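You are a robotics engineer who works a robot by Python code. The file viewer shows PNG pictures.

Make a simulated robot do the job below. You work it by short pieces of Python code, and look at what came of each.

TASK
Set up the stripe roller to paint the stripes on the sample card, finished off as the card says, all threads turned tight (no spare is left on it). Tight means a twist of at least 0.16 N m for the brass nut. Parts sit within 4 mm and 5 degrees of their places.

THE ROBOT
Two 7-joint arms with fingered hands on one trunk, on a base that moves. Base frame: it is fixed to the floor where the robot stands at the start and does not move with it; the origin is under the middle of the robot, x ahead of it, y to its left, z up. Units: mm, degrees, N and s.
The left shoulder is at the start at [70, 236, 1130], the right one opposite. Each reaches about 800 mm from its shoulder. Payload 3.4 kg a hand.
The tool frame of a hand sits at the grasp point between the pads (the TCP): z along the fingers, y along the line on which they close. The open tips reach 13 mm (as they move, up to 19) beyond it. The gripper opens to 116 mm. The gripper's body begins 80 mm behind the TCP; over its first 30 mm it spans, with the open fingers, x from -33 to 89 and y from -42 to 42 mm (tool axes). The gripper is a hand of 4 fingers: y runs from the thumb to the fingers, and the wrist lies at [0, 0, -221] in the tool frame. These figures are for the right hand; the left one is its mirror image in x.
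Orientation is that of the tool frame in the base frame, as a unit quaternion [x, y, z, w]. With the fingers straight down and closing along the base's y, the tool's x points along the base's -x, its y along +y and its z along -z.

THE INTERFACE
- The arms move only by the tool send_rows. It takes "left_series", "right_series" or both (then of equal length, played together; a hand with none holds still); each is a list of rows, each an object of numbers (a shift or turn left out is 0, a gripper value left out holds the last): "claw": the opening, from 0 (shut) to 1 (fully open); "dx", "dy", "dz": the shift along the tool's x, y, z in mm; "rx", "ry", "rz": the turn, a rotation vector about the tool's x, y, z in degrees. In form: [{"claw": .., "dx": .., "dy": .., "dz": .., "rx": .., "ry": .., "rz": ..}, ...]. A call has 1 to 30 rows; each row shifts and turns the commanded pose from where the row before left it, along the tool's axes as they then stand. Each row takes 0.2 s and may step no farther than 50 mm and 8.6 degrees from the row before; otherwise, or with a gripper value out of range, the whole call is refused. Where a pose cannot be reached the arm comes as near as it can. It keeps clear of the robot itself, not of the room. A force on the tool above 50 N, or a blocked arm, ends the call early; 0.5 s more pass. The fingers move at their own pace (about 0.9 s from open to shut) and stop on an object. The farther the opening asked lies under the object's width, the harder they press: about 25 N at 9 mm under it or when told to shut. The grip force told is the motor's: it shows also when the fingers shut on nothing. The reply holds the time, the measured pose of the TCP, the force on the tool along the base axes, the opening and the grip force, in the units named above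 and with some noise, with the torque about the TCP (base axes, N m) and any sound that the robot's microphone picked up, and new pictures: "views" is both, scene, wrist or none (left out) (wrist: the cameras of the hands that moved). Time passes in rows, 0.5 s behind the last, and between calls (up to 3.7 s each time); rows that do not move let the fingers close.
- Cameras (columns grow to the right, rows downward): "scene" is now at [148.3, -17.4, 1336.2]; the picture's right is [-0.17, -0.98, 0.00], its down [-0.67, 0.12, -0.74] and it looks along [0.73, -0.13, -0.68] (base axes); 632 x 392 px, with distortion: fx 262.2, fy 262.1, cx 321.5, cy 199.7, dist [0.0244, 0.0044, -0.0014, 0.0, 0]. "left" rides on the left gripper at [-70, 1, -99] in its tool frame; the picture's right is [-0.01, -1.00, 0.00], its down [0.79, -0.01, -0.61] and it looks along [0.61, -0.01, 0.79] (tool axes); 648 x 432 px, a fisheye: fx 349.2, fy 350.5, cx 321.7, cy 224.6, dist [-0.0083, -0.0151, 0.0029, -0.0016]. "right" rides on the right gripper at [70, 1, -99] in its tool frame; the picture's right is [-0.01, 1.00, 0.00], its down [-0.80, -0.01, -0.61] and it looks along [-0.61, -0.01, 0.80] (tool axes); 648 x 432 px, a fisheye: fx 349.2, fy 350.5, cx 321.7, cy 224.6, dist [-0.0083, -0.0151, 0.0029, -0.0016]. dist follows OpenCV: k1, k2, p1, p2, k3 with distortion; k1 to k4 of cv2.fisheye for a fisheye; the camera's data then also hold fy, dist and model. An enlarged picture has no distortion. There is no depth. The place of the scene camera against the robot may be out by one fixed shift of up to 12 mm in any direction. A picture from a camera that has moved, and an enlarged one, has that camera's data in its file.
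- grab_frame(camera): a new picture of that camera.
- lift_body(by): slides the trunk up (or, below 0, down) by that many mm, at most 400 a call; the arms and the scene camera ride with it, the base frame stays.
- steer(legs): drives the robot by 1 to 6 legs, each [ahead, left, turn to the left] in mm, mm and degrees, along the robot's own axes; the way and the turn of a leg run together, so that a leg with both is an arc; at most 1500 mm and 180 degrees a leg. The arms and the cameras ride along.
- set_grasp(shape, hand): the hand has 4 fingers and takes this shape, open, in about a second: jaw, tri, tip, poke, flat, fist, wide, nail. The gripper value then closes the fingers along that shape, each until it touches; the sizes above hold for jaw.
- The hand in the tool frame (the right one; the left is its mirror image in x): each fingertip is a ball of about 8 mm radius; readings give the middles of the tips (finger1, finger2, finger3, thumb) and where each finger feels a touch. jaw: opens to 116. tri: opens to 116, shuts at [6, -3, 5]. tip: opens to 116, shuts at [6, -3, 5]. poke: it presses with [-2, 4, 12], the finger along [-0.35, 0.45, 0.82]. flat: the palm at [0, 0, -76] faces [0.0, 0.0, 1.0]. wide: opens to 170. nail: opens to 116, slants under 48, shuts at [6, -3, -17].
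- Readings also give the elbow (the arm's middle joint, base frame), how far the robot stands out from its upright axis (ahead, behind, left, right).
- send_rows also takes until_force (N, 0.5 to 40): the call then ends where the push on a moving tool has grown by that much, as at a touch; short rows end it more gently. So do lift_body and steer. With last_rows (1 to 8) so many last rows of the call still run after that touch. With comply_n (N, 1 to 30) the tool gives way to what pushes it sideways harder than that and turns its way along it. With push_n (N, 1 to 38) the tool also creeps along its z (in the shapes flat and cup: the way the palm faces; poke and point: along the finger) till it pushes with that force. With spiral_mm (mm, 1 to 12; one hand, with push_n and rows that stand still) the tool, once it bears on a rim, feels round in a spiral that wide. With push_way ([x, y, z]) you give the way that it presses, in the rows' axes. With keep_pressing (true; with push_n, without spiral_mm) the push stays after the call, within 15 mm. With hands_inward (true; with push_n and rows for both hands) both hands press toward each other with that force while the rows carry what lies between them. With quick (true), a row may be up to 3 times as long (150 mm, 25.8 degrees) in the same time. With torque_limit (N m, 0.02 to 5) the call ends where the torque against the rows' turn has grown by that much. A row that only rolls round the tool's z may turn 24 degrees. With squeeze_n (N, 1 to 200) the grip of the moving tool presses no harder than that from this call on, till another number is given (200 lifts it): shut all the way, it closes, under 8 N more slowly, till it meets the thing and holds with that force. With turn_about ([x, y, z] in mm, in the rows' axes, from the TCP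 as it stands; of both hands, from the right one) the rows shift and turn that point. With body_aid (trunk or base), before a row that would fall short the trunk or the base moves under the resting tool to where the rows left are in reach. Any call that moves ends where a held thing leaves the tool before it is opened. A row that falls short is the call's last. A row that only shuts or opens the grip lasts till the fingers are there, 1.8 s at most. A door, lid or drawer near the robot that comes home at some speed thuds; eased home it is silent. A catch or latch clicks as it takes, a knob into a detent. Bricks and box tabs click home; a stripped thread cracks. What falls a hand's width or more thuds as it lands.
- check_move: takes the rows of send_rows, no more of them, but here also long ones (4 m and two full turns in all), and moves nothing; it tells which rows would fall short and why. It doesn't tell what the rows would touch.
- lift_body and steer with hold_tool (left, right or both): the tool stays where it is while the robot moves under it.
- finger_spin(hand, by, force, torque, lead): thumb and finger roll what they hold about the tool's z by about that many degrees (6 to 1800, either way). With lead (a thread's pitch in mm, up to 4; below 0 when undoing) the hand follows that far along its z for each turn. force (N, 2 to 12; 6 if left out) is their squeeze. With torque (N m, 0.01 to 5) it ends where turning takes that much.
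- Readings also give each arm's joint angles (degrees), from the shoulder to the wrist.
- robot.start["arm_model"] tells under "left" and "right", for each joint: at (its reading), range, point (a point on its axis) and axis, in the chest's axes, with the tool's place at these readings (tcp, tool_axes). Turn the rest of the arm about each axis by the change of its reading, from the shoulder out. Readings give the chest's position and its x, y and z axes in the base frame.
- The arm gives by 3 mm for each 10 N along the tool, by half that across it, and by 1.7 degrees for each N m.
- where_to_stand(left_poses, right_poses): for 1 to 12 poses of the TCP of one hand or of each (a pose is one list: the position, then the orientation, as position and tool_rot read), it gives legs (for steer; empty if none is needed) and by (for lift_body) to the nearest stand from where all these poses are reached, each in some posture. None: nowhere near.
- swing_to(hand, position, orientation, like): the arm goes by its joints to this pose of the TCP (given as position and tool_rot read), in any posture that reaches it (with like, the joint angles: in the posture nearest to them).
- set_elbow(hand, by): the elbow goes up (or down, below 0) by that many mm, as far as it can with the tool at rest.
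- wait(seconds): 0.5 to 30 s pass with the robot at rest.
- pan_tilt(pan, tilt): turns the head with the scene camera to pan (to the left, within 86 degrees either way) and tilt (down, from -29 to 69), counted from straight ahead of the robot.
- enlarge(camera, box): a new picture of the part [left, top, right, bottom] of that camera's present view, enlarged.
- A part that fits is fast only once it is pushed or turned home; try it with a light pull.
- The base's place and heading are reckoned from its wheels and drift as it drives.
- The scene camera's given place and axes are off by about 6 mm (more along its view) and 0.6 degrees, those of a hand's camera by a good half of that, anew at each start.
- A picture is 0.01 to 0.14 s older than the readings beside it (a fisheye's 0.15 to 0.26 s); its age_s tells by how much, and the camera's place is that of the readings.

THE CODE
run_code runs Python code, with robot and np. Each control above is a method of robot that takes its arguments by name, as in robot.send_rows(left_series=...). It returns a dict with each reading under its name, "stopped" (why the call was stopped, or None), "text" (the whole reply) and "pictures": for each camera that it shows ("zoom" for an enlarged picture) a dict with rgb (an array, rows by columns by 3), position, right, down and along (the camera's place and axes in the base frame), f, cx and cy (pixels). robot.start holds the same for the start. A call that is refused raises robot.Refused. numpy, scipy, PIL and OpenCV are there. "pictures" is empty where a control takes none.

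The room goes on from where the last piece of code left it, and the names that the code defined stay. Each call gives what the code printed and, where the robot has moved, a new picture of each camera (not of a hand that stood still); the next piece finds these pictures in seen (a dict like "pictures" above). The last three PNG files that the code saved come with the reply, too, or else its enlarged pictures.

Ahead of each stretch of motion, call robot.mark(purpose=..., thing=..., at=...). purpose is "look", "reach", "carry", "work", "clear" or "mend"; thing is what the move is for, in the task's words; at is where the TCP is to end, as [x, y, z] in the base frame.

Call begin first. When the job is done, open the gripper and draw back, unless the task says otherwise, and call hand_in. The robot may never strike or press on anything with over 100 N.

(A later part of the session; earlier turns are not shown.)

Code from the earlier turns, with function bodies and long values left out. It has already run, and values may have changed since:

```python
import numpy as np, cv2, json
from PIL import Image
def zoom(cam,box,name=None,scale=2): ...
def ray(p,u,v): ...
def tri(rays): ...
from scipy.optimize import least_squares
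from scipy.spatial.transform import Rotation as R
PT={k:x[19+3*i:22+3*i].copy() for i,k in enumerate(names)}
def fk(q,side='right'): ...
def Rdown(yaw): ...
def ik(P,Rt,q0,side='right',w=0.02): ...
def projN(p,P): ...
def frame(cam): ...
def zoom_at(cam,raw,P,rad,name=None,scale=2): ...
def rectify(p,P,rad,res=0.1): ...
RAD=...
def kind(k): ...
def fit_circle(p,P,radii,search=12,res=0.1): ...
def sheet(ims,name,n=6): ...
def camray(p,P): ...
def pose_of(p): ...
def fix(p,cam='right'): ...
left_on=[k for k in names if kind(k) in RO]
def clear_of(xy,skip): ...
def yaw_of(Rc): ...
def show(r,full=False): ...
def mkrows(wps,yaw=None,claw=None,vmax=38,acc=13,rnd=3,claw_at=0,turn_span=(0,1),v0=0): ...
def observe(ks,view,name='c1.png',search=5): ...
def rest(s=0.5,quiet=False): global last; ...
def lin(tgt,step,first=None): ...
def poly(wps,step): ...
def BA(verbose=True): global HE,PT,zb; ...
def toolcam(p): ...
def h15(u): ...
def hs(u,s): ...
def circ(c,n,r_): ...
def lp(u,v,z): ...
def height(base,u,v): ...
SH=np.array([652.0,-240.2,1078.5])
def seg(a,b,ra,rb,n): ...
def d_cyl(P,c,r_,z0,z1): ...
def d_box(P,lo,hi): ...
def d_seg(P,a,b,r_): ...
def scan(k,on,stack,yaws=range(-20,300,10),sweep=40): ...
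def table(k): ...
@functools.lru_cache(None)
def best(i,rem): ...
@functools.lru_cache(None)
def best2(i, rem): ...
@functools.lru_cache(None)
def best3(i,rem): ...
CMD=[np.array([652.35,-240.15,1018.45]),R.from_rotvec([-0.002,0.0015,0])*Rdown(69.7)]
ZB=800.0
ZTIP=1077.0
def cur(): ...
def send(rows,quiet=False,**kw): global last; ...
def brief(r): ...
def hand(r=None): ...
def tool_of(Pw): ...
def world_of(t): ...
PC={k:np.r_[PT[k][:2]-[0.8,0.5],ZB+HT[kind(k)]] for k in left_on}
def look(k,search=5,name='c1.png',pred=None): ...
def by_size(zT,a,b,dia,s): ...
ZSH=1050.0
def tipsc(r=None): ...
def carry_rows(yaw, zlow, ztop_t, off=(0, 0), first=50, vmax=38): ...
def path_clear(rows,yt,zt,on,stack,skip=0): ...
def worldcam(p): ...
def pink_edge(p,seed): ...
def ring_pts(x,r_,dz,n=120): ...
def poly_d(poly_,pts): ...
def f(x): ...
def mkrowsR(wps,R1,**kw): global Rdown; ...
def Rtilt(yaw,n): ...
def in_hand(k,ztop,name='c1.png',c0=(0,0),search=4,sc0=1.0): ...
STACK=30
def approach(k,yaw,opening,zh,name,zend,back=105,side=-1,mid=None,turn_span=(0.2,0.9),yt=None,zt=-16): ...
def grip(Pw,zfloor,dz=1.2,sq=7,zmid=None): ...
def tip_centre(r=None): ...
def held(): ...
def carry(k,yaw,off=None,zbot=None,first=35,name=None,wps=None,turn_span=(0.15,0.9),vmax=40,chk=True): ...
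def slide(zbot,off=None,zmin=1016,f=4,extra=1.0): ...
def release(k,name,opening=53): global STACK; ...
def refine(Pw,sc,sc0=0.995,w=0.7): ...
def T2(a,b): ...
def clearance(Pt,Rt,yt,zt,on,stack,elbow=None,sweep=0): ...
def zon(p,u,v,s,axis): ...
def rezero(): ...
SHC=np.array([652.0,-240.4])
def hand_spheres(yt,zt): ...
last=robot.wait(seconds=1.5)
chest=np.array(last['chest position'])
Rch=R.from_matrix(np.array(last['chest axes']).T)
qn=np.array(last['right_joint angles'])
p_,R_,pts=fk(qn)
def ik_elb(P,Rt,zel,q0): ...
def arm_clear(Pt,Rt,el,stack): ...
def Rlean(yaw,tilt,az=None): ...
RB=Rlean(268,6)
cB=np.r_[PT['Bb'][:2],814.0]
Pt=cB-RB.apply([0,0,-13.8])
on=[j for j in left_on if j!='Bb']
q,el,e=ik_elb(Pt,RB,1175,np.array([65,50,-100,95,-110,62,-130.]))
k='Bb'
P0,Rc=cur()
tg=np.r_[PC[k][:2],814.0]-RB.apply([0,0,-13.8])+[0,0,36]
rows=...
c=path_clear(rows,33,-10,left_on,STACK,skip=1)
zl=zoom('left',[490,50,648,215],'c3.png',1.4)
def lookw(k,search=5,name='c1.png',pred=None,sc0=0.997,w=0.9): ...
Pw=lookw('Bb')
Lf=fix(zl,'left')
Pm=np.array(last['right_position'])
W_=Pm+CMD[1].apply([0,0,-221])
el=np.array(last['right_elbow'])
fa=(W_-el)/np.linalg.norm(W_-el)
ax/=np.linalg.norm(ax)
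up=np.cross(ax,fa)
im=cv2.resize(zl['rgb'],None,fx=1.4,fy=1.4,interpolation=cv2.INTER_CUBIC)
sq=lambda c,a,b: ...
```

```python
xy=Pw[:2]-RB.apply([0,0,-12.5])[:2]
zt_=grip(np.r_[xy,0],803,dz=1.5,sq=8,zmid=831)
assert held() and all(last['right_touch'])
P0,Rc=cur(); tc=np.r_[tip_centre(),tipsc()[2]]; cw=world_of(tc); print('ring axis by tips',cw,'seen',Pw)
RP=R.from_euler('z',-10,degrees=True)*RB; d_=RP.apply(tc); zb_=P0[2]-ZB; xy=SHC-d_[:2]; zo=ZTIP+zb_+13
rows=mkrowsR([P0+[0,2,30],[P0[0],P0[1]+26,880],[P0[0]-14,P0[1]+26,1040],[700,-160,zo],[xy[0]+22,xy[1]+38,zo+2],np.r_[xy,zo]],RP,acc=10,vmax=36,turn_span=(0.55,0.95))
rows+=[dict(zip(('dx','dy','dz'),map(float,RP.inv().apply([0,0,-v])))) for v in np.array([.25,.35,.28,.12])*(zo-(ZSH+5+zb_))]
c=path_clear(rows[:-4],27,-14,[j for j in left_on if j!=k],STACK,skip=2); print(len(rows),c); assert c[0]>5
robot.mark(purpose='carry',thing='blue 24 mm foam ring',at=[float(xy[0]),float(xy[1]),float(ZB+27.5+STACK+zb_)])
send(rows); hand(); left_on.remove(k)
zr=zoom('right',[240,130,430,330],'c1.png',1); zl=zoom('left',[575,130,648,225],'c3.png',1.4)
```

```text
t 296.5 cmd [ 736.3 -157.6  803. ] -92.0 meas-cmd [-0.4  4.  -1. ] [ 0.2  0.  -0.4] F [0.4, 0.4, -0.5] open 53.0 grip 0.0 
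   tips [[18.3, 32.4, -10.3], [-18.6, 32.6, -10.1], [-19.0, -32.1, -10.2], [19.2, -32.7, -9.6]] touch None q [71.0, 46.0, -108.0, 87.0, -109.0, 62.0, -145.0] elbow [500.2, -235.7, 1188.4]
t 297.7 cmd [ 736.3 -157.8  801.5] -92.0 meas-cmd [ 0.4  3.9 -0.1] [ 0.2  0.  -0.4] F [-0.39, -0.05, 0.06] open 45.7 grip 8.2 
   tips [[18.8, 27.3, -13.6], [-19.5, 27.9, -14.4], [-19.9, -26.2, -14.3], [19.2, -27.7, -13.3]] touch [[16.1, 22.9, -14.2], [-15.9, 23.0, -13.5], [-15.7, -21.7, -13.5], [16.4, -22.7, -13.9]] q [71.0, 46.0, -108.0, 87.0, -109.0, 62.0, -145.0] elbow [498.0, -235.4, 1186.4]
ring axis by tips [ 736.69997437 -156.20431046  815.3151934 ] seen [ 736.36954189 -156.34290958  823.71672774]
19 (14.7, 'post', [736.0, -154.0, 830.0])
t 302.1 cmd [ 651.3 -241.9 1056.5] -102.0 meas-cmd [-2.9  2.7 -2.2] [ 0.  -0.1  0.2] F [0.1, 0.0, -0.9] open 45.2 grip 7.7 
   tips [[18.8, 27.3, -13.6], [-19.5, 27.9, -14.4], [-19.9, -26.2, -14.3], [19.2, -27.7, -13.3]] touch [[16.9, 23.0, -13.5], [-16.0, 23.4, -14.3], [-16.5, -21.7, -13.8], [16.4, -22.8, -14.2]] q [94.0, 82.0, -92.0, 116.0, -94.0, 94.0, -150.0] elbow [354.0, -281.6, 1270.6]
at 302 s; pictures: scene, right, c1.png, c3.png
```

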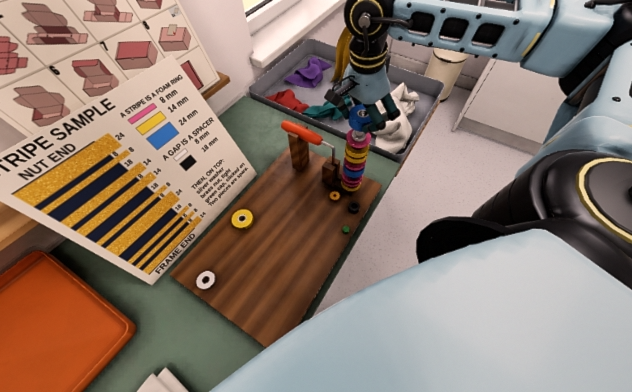

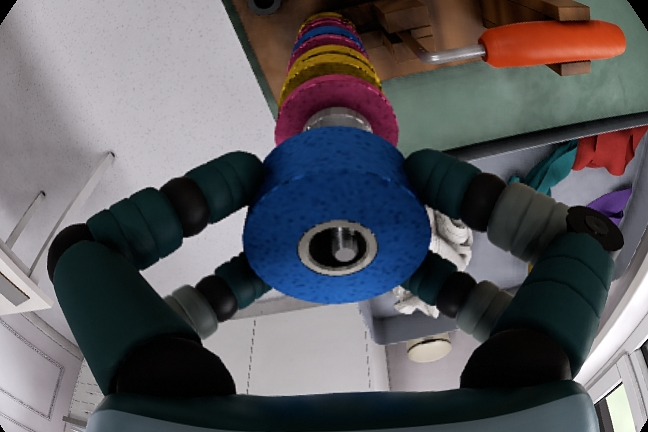

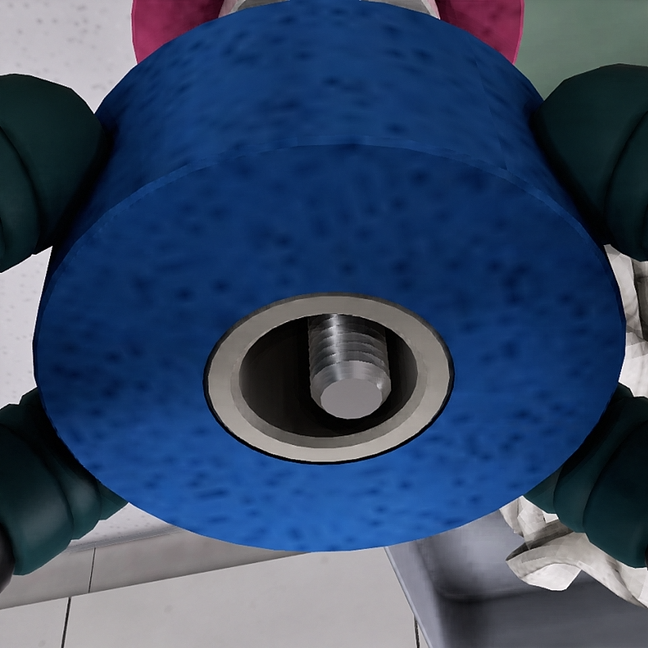

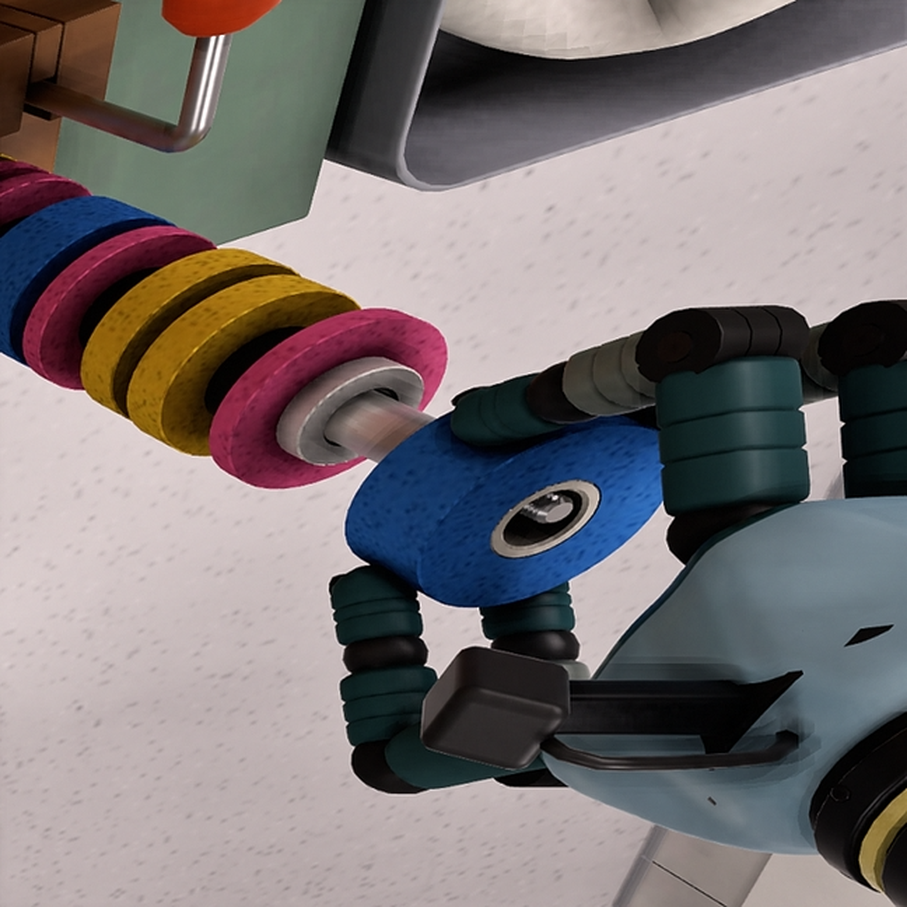

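```python
last=robot.wait(seconds=0.5)
zr=zoom('right',[295,210,385,290],'c1.png',1); zl=zoom('left',[615,168,642,195],'c3.png',1); zs=zoom('scene',[345,100,378,128],'c2.png',1)
```

```text
at 303 s; pictures: scene, c1.png, c3.png, c2.png
```

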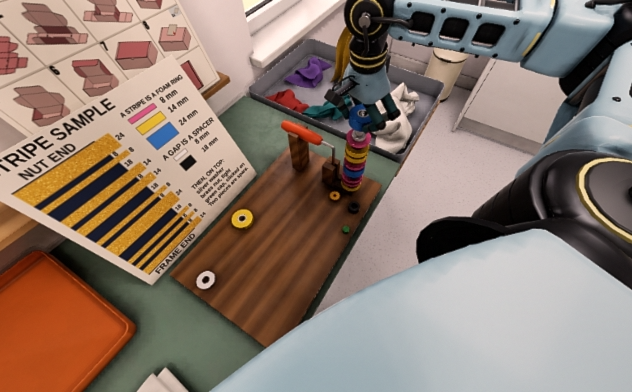

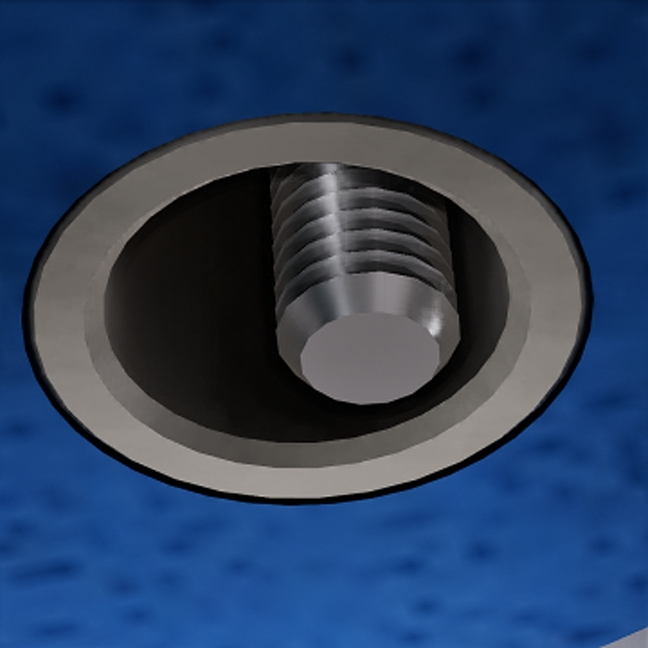

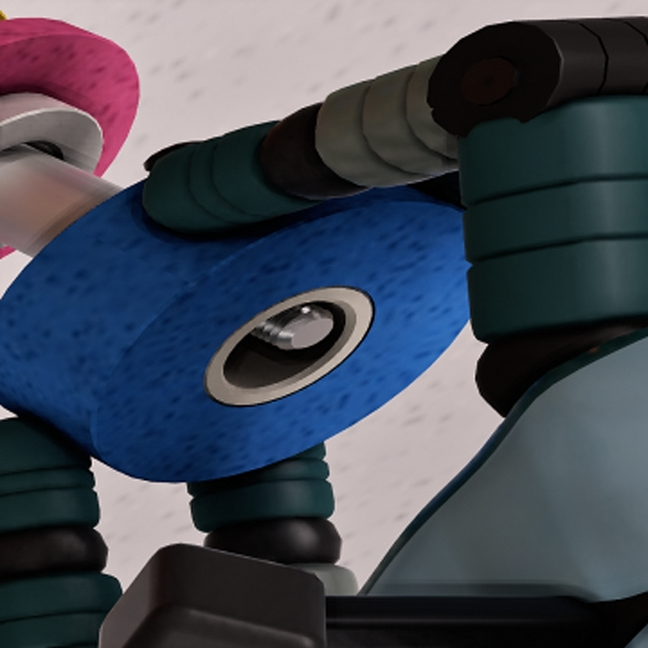

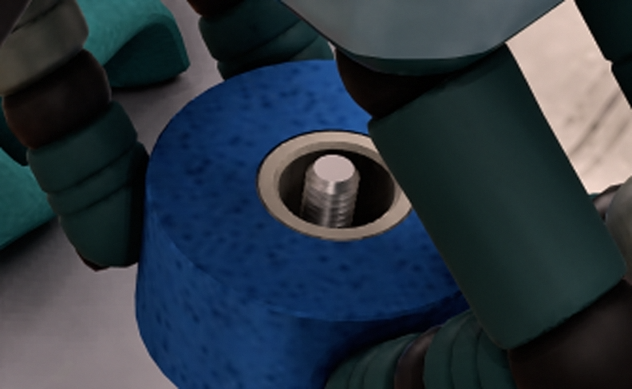

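```python
def rel3(items,C):
    # items: (picture, pixel of A, pixel of B); A lies near C; gives B minus A
    rays=[]
    for p,a,b in items:
        o_,da=ray(p,*a); _,db=ray(p,*b); dist=np.linalg.norm(np.array(C)-o_); rays.append((np.array(C)-da*dist,db))
    P,e=tri(rays); return P-C,e
Cw=np.r_[SHC,ZTIP]
items=[(worldcam(zr),(308,313),(370,358)),(fix(zl,'left'),(290,346),(312,333)),(fix(zs,'scene'),(335,185),(333,168))]
d,e=rel3(items,Cw); print(d.round(2),np.round(e,2))
for pair in ([0,1],[0,2],[1,2]): print(rel3([items[i] for i in pair],Cw)[0].round(2))
```

```text
[ 2.09 -2.6   0.37] [0.32 0.31 0.04]
[ 2.2  -2.39  0.55]
[ 2.16 -2.91  0.3 ]
[ 2.04 -2.49  0.26]
at 303 s; pictures: none, as the robot has not moved
```

```python
def hub_pose(p,seed,C,r0=11.95):
    f_=p['rgb'].astype(float); m=((f_[...,2]>1.5*f_[...,0]+6)&(f_[...,2]>25)).astype(np.uint8)
    m=cv2.morphologyEx(m,cv2.MORPH_OPEN,np.ones((3,3))); n,lab=cv2.connectedComponents(1-m); mm=(lab==lab[seed[1],seed[0]]).astype(np.uint8)
    cs,_=cv2.findContours(mm,cv2.RETR_EXTERNAL,cv2.CHAIN_APPROX_NONE); e=max(cs,key=len)[:,0].astype(float)[::5]
    rs=np.array([ray(p,*uv)[1] for uv in e]); o_=p['position']
    def f(x):
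        n_=R.from_rotvec([x[3],x[4],0]).apply([0,0,1]); t=((x[:3]-o_)@n_)/(rs@n_); return np.linalg.norm(o_+rs*t[:,None]-x[:3],axis=1)-r0
    s=least_squares(f,np.r_[C,0,0],x_scale=[1,1,1,.02,.02]); return s.x[:3],R.from_rotvec([s.x[3],s.x[4],0]).apply([0,0,1]),s.fun.std()
c_,n_,sd=hub_pose(worldcam(zr),(308,313),Cw); print(c_.round(2),n_.round(4),sd)
corr=d[:2]+n_[:2]*12; print(corr)
P0,Rc=cur(); zseat=ZB+27.5+STACK+zb_
send(poly([[P0[0]+corr[0],P0[1]+corr[1],P0[2]-1.5],[P0[0]+corr[0],P0[1]+corr[1],zseat-5]],5),until_force=4); hand(); print(zseat)
zl=zoom('left',[575,130,648,225],'c3.png',1.2); zr=zoom('right',[240,130,430,380],'c1.png',1)
```

```text
[ 651.8  -240.53 1080.36] [0.0107 0.0171 0.9998] 0.019927593161343925
[ 2.22317361 -2.39135132]
t 303.9 cmd [ 653.6 -244.3 1049.6] -102.0 meas-cmd [-1.1  1.4  0. ] [ 0.1 -0.1  0.2] F [0.1, 1.0, -0.1] open 44.9 grip 8.3 | STOP stopped in row 4 (right hand): the force on the tool changed by as muc
   tips [[18.8, 26.0, -13.8], [-19.5, 27.9, -14.4], [-19.0, -27.3, -14.2], [19.4, -27.4, -15.7]] touch [[16.0, 22.3, -14.1], [-16.4, 23.6, -14.5], [-15.8, -21.8, -14.8], [16.2, -23.2, -14.2]] q [93.0, 81.0, -92.0, 115.0, -95.0, 93.0, -151.0] elbow [356.5, -279.3, 1267.4]
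1021.0082157158641
at 304 s; pictures: scene, right, c3.png, c1.png
```

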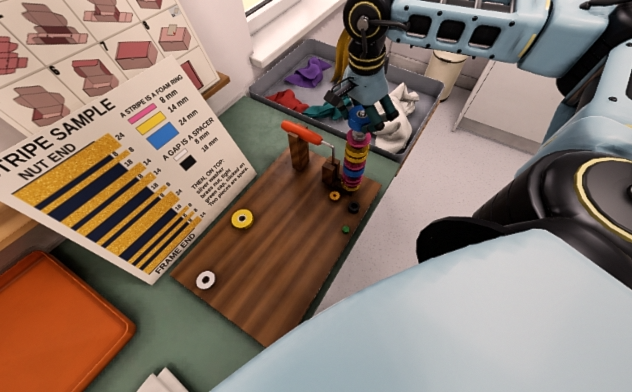

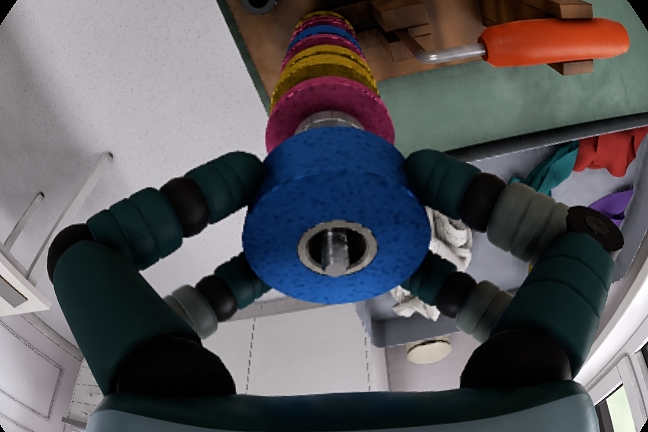

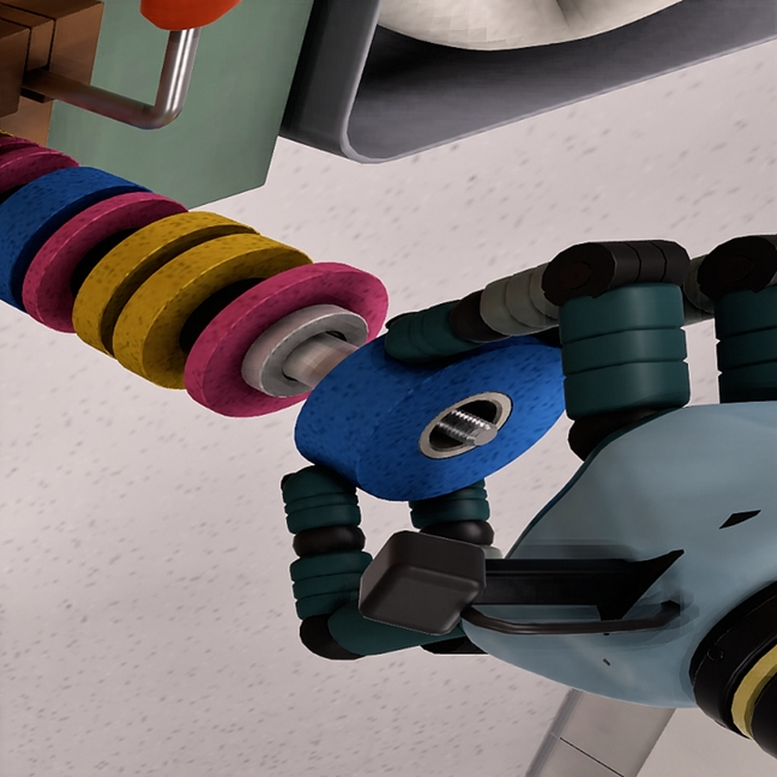

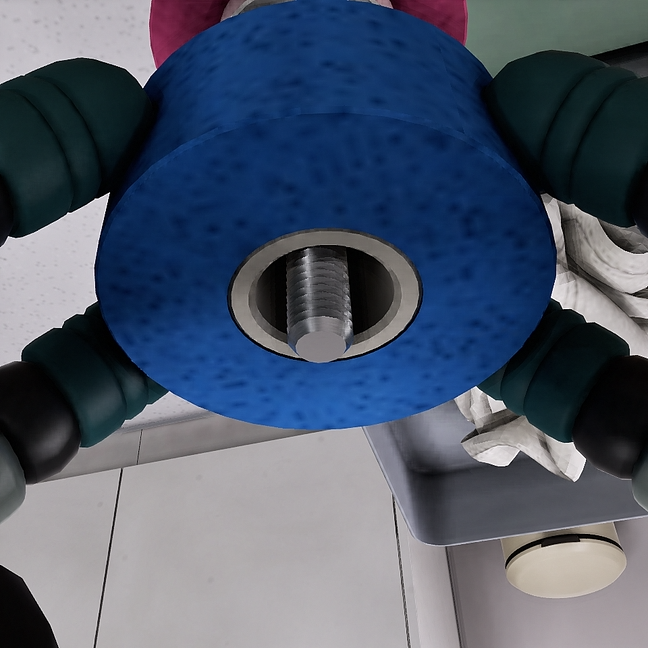

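```python
last=robot.wait(seconds=0.5); print(last['right_mean force'])
zr=zoom('right',[295,210,385,290],'c1.png',1); zl=zoom('left',[615,168,642,195],'c3.png',1); zs=zoom('scene',[345,100,378,128],'c2.png',1)
print(hub_pose(worldcam(zr),(130,320),Cw))
```

```text
[-0.91, 0.38, -0.12]
(array([ 653.92074696, -242.95097947, 1073.513515  ]), array([0.00847772, 0.01616709, 0.99983336]), np.float64(0.020386278756915323))
at 305 s; pictures: scene, c1.png, c3.png, c2.png
```

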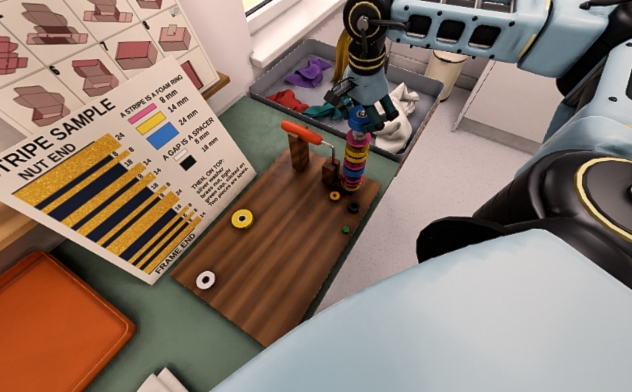

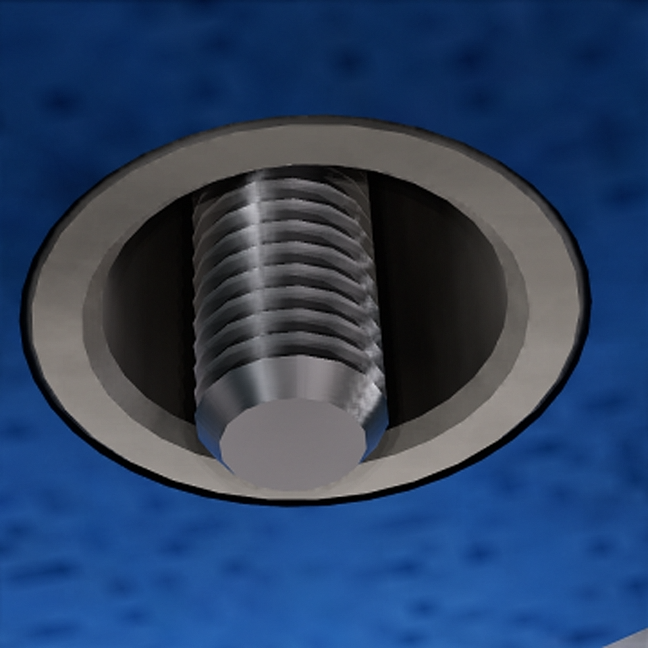

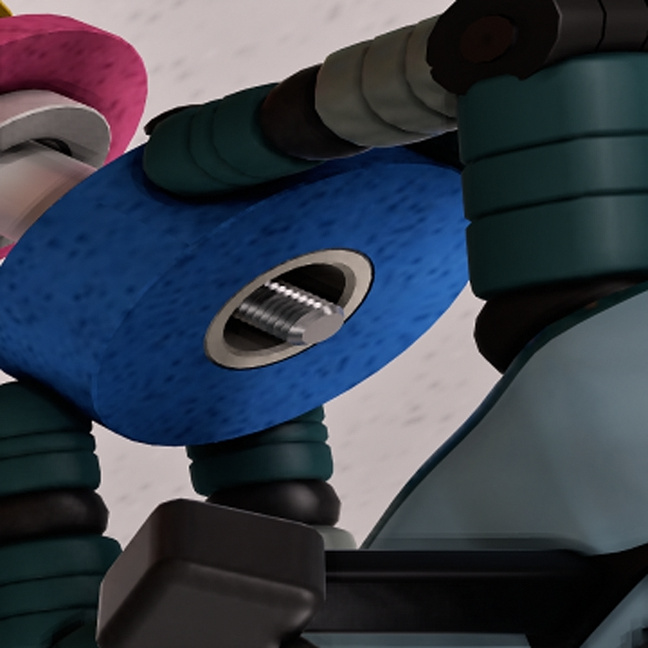

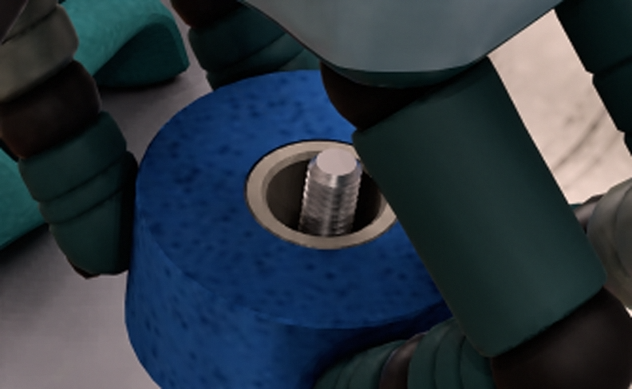

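```python
items=[(worldcam(zr),(306,315),(293,444)),(fix(zl,'left'),(289,309),(323,327)),(fix(zs,'scene'),(324,195),(337,162))]
d,e=rel3(items,Cw-[0,0,5]); print(d.round(2),np.round(e,2))
for pair in ([0,1],[0,2],[1,2]): print(rel3([items[i] for i in pair],Cw-[0,0,5])[0].round(2))
```

```text
[-0.85 -0.77  5.88] [0.22 0.28 0.09]
[-0.98 -0.99  5.64]
[-0.91 -0.62  6.19]
[-0.8  -0.73  5.78]
at 305 s; pictures: none, as the robot has not moved
```

```python
P0,Rc=cur()
send(poly([[P0[0]-0.7,P0[1]-0.4,P0[2]-1.5],[P0[0]-0.7,P0[1]-0.4,zseat-7]],5),until_force=5); hand(); print(zseat)
zl=zoom('left',[575,130,648,225],'c3.png',1.2); zr=zoom('right',[240,130,430,380],'c1.png',1)
```

```text
t 307.0 cmd [ 652.9 -244.7 1018. ] -102.0 meas-cmd [-1.8  3.2  0. ] [ 0.  -0.1  0.2] F [-0.1, -0.3, 1.9] open 44.7 grip 8.0 | STOP stopped in row 8 (right hand): the force on the tool changed by as muc
   tips [[18.8, 26.0, -13.8], [-19.5, 27.9, -14.4], [-19.0, -27.3, -14.2], [19.4, -27.4, -15.7]] touch [[15.1, 21.5, -14.0], [-15.8, 23.0, -13.8], [-16.0, -22.0, -13.1], [16.0, -22.4, -13.7]] q [89.0, 81.0, -94.0, 115.0, -97.0, 89.0, -150.0] elbow [356.4, -283.1, 1263.4]
1021.0082157158641
at 307 s; pictures: scene, right, c3.png, c1.png
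```

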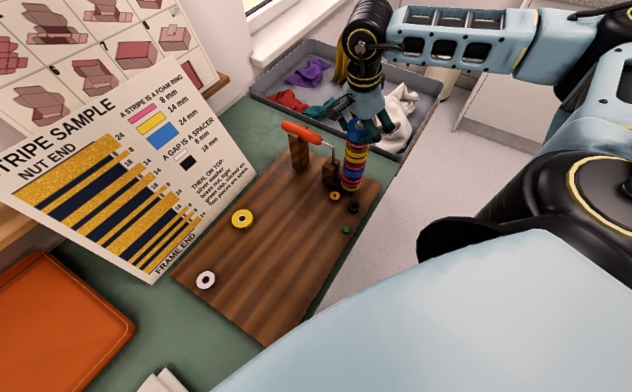

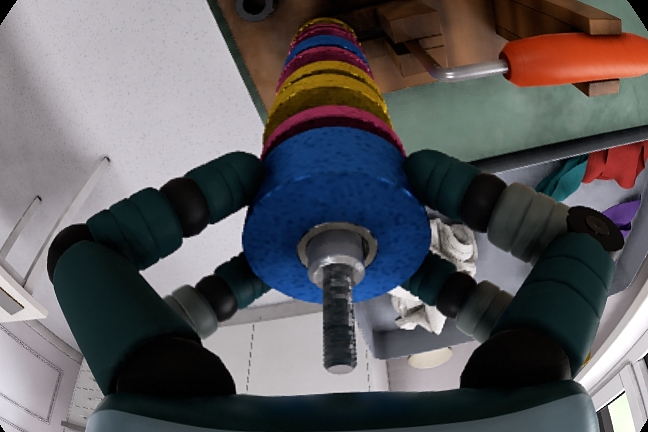

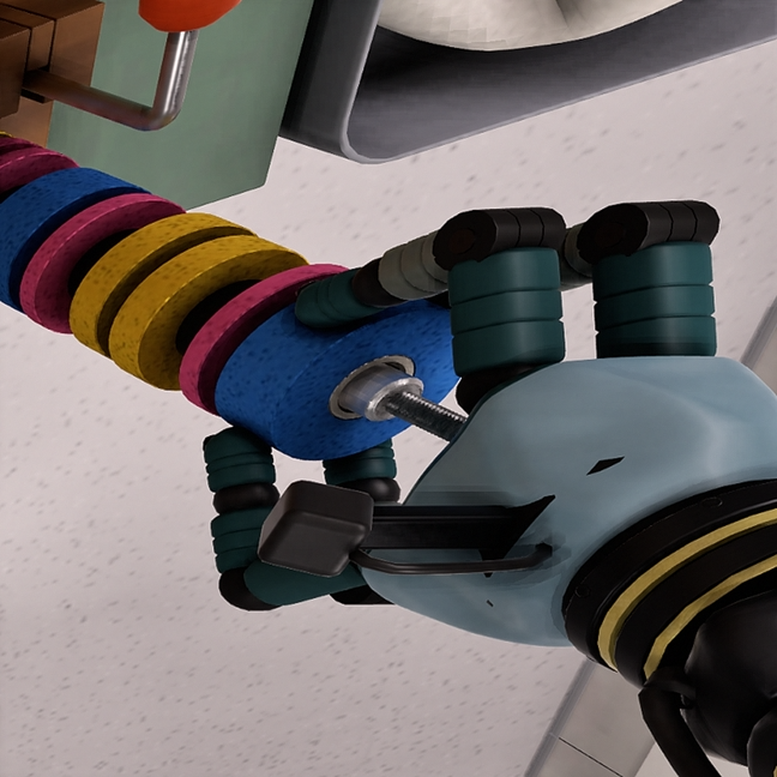

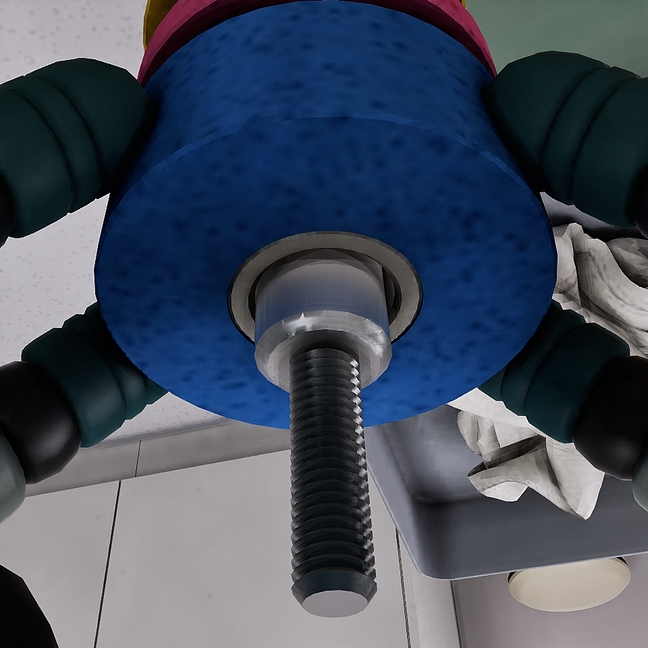

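```python
release('Bb','blue 24 mm foam ring',opening=58)
k='washer'; PC[k]=np.r_[PT[k][:2]+[0,-5.5],807.5]; P0,Rc=cur(); tg=np.r_[PC[k][:2],818]
rows=mkrows([P0+[0,0,45],P0+[22,105,45],[tg[0]-8,tg[1]-25,895],tg],yaw=255,claw=42/116,claw_at=0.35,turn_span=(0.25,0.8))+[{},{}]
c=path_clear(rows,35,-8,left_on,STACK,skip=2); print(len(rows),c); assert c[0]>3
robot.mark(purpose='reach',thing='silver washer',at=[float(tg[0]),float(tg[1]),793])
send(rows); hand(); Pw,sc,v=look(k)
zl=zoom('left',[535,95,640,200],'c2.png',1.5)
```

```text
t 308.2 cmd [ 652.9 -244.7 1018. ] -102.0 meas-cmd [-2.   3.4 -0.2] [ 0.  -0.1  0.2] F [-0.01, 0.14, 1.07] open 58.5 grip 0.1 
20 (10.9, 'stack', [655.0, -234.0, 1051.0])
t 313.2 cmd [778.  186.6 818. ] -105.0 meas-cmd [-1.2  3.6 -0.1] [-0.  -0.2  0.1] F [0.08, -0.31, -0.21] open 42.7 grip 0.1 
   tips [[19.1, 27.5, -15.2], [-18.4, 27.1, -15.2], [-18.6, -26.2, -14.4], [18.9, -26.6, -14.8]] touch None q [66.0, -2.0, -103.0, 69.0, -110.0, 71.0, -105.0] elbow [612.2, -41.4, 1151.5]
look washer [778.3 188.5 807.5] d [0.3 1.8] scale 0.985 score 1.34
at 313 s; pictures: scene, right, c1.png, c2.png
```

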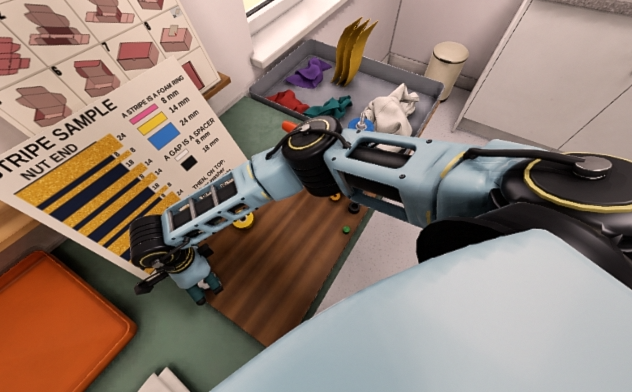

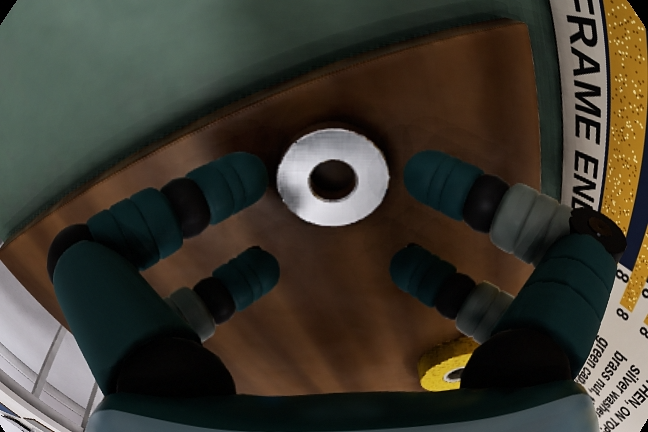

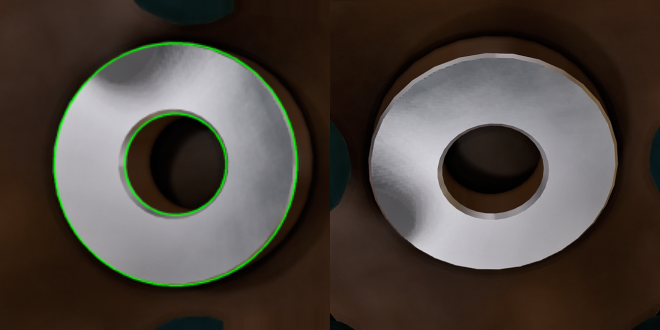

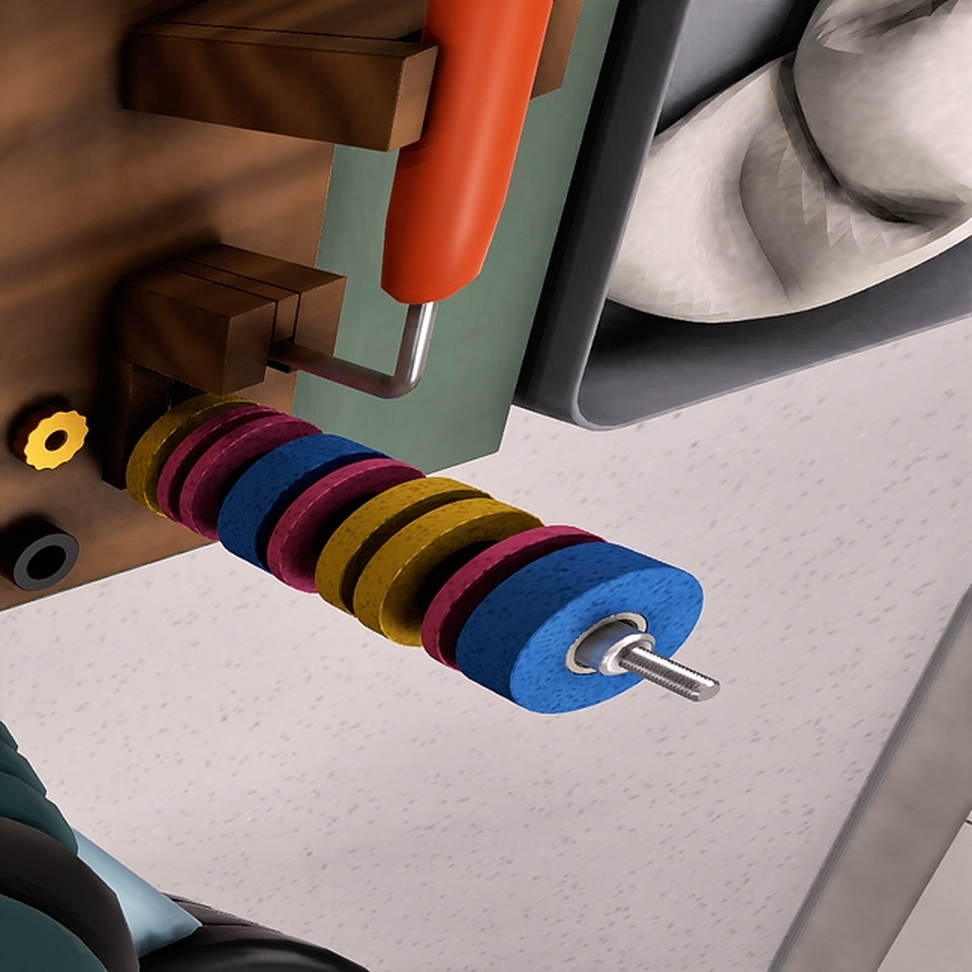

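```python
zt_=grip(Pw,788,dz=1.5,sq=10,zmid=812)
robot.mark(purpose='carry',thing='silver washer',at=[652,-241,1036])
send([dict(dz=-4),dict(dz=-8),{},{}]); hand(); RAD['washer']=[9.3,20.7]; ih=in_hand(k,-13,name='c1.png')
```

```text
t 315.4 cmd [778.3 188.5 794.2] -105.0 meas-cmd [2.2 5.1 0. ] [-0.  -0.2  0.1] F [0.8, -0.1, -0.1] open 42.2 grip 0.1 | STOP stopped in row 7 (right hand): the force on the tool changed by as muc
   tips [[19.1, 27.5, -15.2], [-18.4, 27.1, -15.2], [-18.6, -26.2, -14.4], [18.9, -26.6, -14.8]] touch None q [63.0, -4.0, -104.0, 63.0, -110.0, 68.0, -107.0] elbow [604.3, -29.6, 1140.2]
t 316.5 cmd [778.3 188.5 792.7] -105.0 meas-cmd [0.1 2.6 1.7] [-0.2 -0.1  0.1] F [-0.06, -0.13, 0.33] open 20.2 grip 9.4 
   tips [[19.6, 19.4, -17.0], [-19.3, 18.8, -16.9], [-19.5, -19.2, -16.8], [19.2, -16.7, -17.7]] touch [[14.8, 13.8, -14.0], [-14.7, 15.1, -14.1], [-15.1, -14.5, -14.2], [15.6, -13.0, -14.6]] q [63.0, -4.0, -104.0, 63.0, -110.0, 68.0, -107.0] elbow [605.8, -28.6, 1138.8]
t 317.7 cmd [778.3 188.5 804.7] -105.0 meas-cmd [0.1 3.3 0.1] [-0.2 -0.1  0.1] F [-0.05, -0.22, -0.15] open 19.9 grip 10.3 
   tips [[19.0, 17.3, -18.5], [-18.9, 17.0, -17.8], [-18.8, -17.7, -18.4], [18.4, -15.5, -18.8]] touch [[13.9, 14.1, -10.8], [-14.4, 15.8, -9.7], [-13.6, -14.6, -11.0], [13.7, -13.7, -10.6]] q [64.0, -4.0, -104.0, 65.0, -110.0, 69.0, -106.0] elbow [608.5, -30.8, 1140.8]
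in hand washer [ -1.05  -0.1  -13.  ] scale 0.979 by size [-2.520e+00 -1.000e-02 -1.114e+01] score 0.93
at 318 s; pictures: scene, right, c1.png
```

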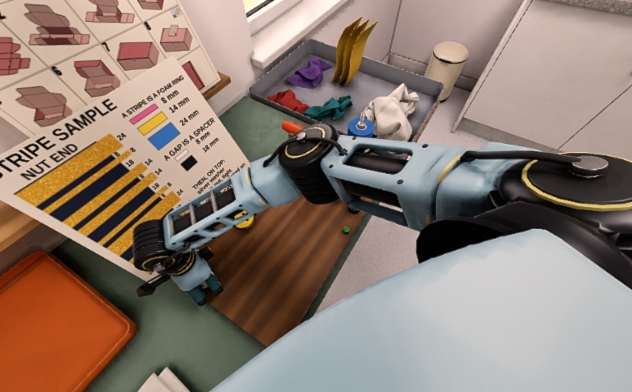

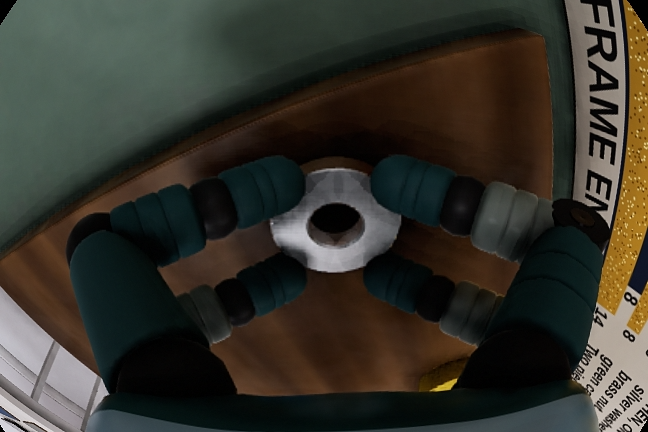

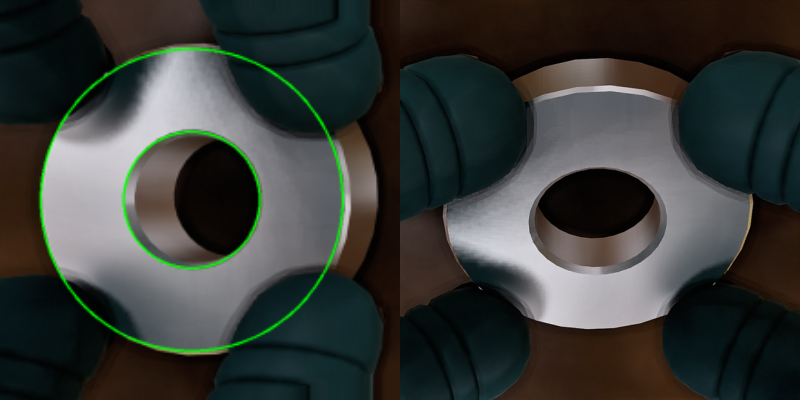

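```python
def creep(box,s=1.0):
    global last
    pA=zoom('right',box); last=robot.wait(seconds=s); pB=zoom('right',box)
    a=cv2.cvtColor(pA['rgb'],cv2.COLOR_RGB2GRAY).astype(np.float32)[230:430,224:424]; b=cv2.cvtColor(pB['rgb'],cv2.COLOR_RGB2GRAY).astype(np.float32)[230:430,224:424]
    sh=np.array(cv2.phaseCorrelate(a,b,cv2.createHanningWindow(a.shape[::-1],cv2.CV_32F))[0])/(pB['f']/110); print('shift mm',sh.round(2)); return sh
sh=creep([250,135,420,300]); hand()
assert abs(sh[1])<0.2
ZST=1041.0
zbot=carry(k,255,zbot=-6.0,name='silver washer',first=60,vmax=36)
last=robot.wait(seconds=0.5)
zr=zoom('right',[290,175,380,290],'c1.png',1); zl=zoom('left',[612,162,642,195],'c3.png',1); zs=zoom('scene',[343,102,378,134],'c2.png',1)
```

```text
shift mm [-0. -0.]
   tips [[19.0, 17.3, -18.5], [-18.9, 17.0, -17.8], [-18.8, -17.7, -18.4], [18.4, -15.5, -18.8]] touch [[14.0, 13.9, -10.4], [-13.7, 15.2, -10.2], [-13.6, -14.8, -10.8], [14.0, -14.3, -10.5]] q [64.0, -4.0, -104.0, 65.0, -110.0, 69.0, -106.0] elbow [610.1, -36.6, 1143.1]
rows 23 clear (17.1, 'shaft', [657.0, -224.0, 1084.0]) off [-0.42  0.27]
t 324.5 cmd [ 651.8 -239.9 1049. ] -105.0 meas-cmd [-0.5  1.7 -0.6] [-0.  -0.2  0.1] F [0.1, -0.3, -0.1] open 19.4 grip 10.0 
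   tips [[18.9, 17.0, -17.8], [-18.9, 17.0, -17.8], [-18.6, -17.5, -18.7], [18.4, -15.5, -18.8]] touch [[14.0, 14.9, -9.8], [-14.3, 15.4, -9.6], [-13.7, -14.1, -9.6], [13.9, -13.5, -9.9]] q [86.0, 83.0, -85.0, 114.0, -90.0, 91.0, -151.0] elbow [344.6, -280.6, 1267.1]
at 325 s; pictures: scene, right, c1.png, c3.png, c2.png
```

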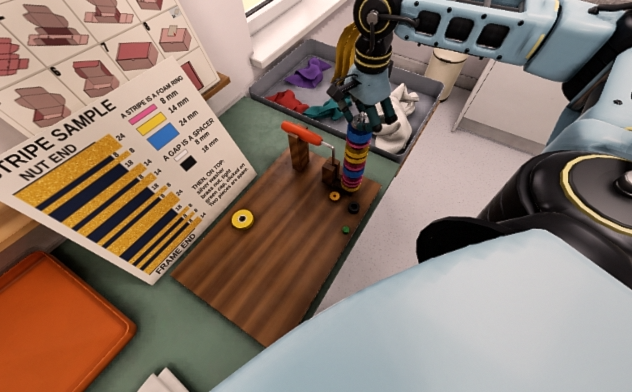

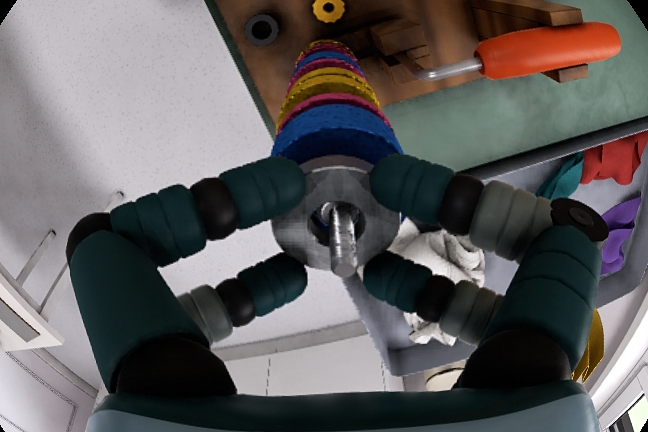

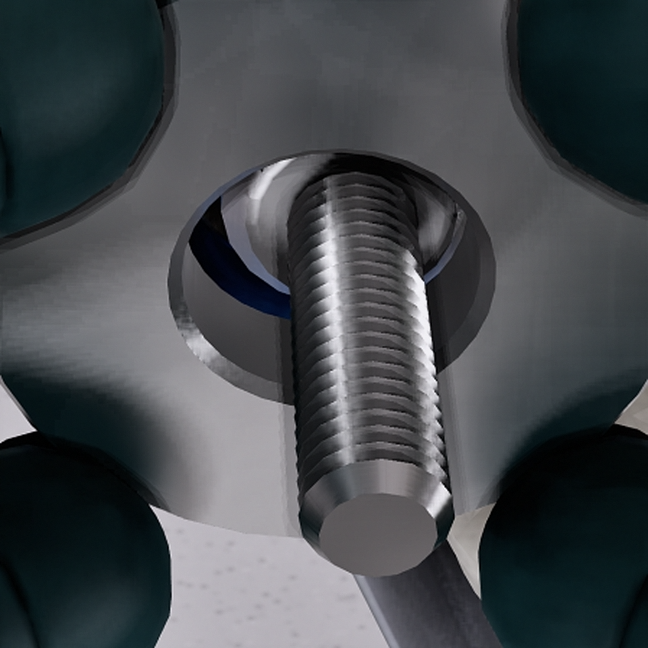

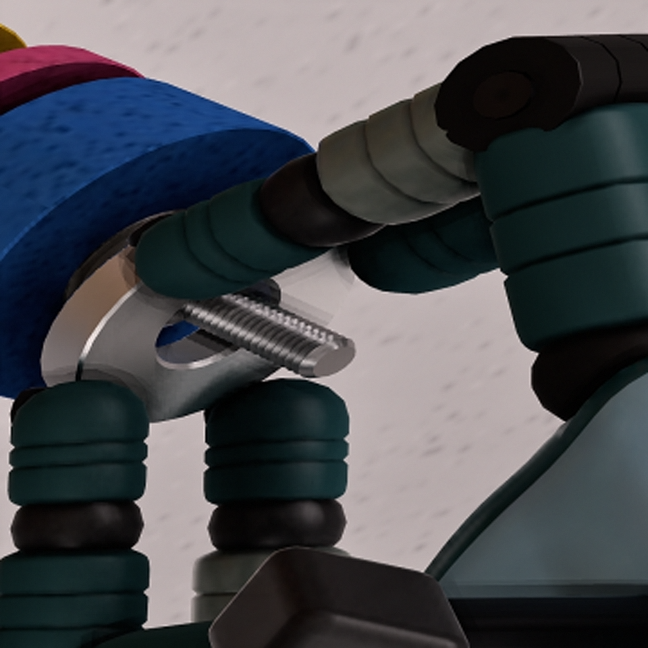

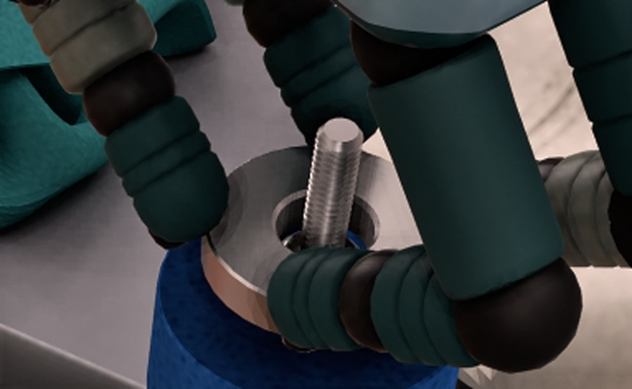

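```python
Cc=np.r_[SHC,1062.]
items=[(worldcam(zr),(332,280),(378,535)),(fix(zl,'left'),(219,323),(330,357)),(fix(zs,'scene'),(326,222),(341,131))]
d,e=rel3(items,Cc); print(d.round(2),np.round(e,2))
for pair in ([0,1],[0,2],[1,2]): print(rel3([items[i] for i in pair],Cc)[0].round(2))
corr=np.clip(d[:2],-2.5,2.5)*0.85
P0,Rc=cur()
send(poly([[P0[0]+corr[0],P0[1]+corr[1],P0[2]-1.5],[P0[0]+corr[0],P0[1]+corr[1],1029]],4),until_force=4); hand()
zr=zoom('right',[270,150,410,330],'c1.png',1); zl=zoom('left',[605,155,642,195],'c3.png',1); zs=zoom('scene',[343,102,378,140],'c2.png',1)
```

```text
[ 1.18 -2.66 17.2 ] [0.57 0.5  0.17]
[ 0.69 -3.58 16.37]
[ 1.07 -2.27 17.91]
[ 1.34 -2.44 17.05]
t 326.6 cmd [ 652.8 -242.  1037.4] -105.0 meas-cmd [-1.   1.5  0. ] [ 0.1 -0.2  0.1] F [-0.5, -0.1, -0.6] open 19.4 grip 10.5 | STOP stopped in row 6 (right hand): the force on the tool changed by as muc
   tips [[18.9, 17.0, -17.8], [-19.7, 16.5, -19.2], [-18.6, -17.5, -18.7], [18.4, -15.5, -18.8]] touch [[13.7, 14.9, -10.6], [-13.9, 15.3, -10.6], [-14.0, -15.4, -9.8], [14.0, -14.7, -10.2]] q [85.0, 83.0, -86.0, 113.0, -91.0, 89.0, -151.0] elbow [348.0, -282.8, 1263.5]
at 327 s; pictures: scene, right, c1.png, c3.png, c2.png
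```

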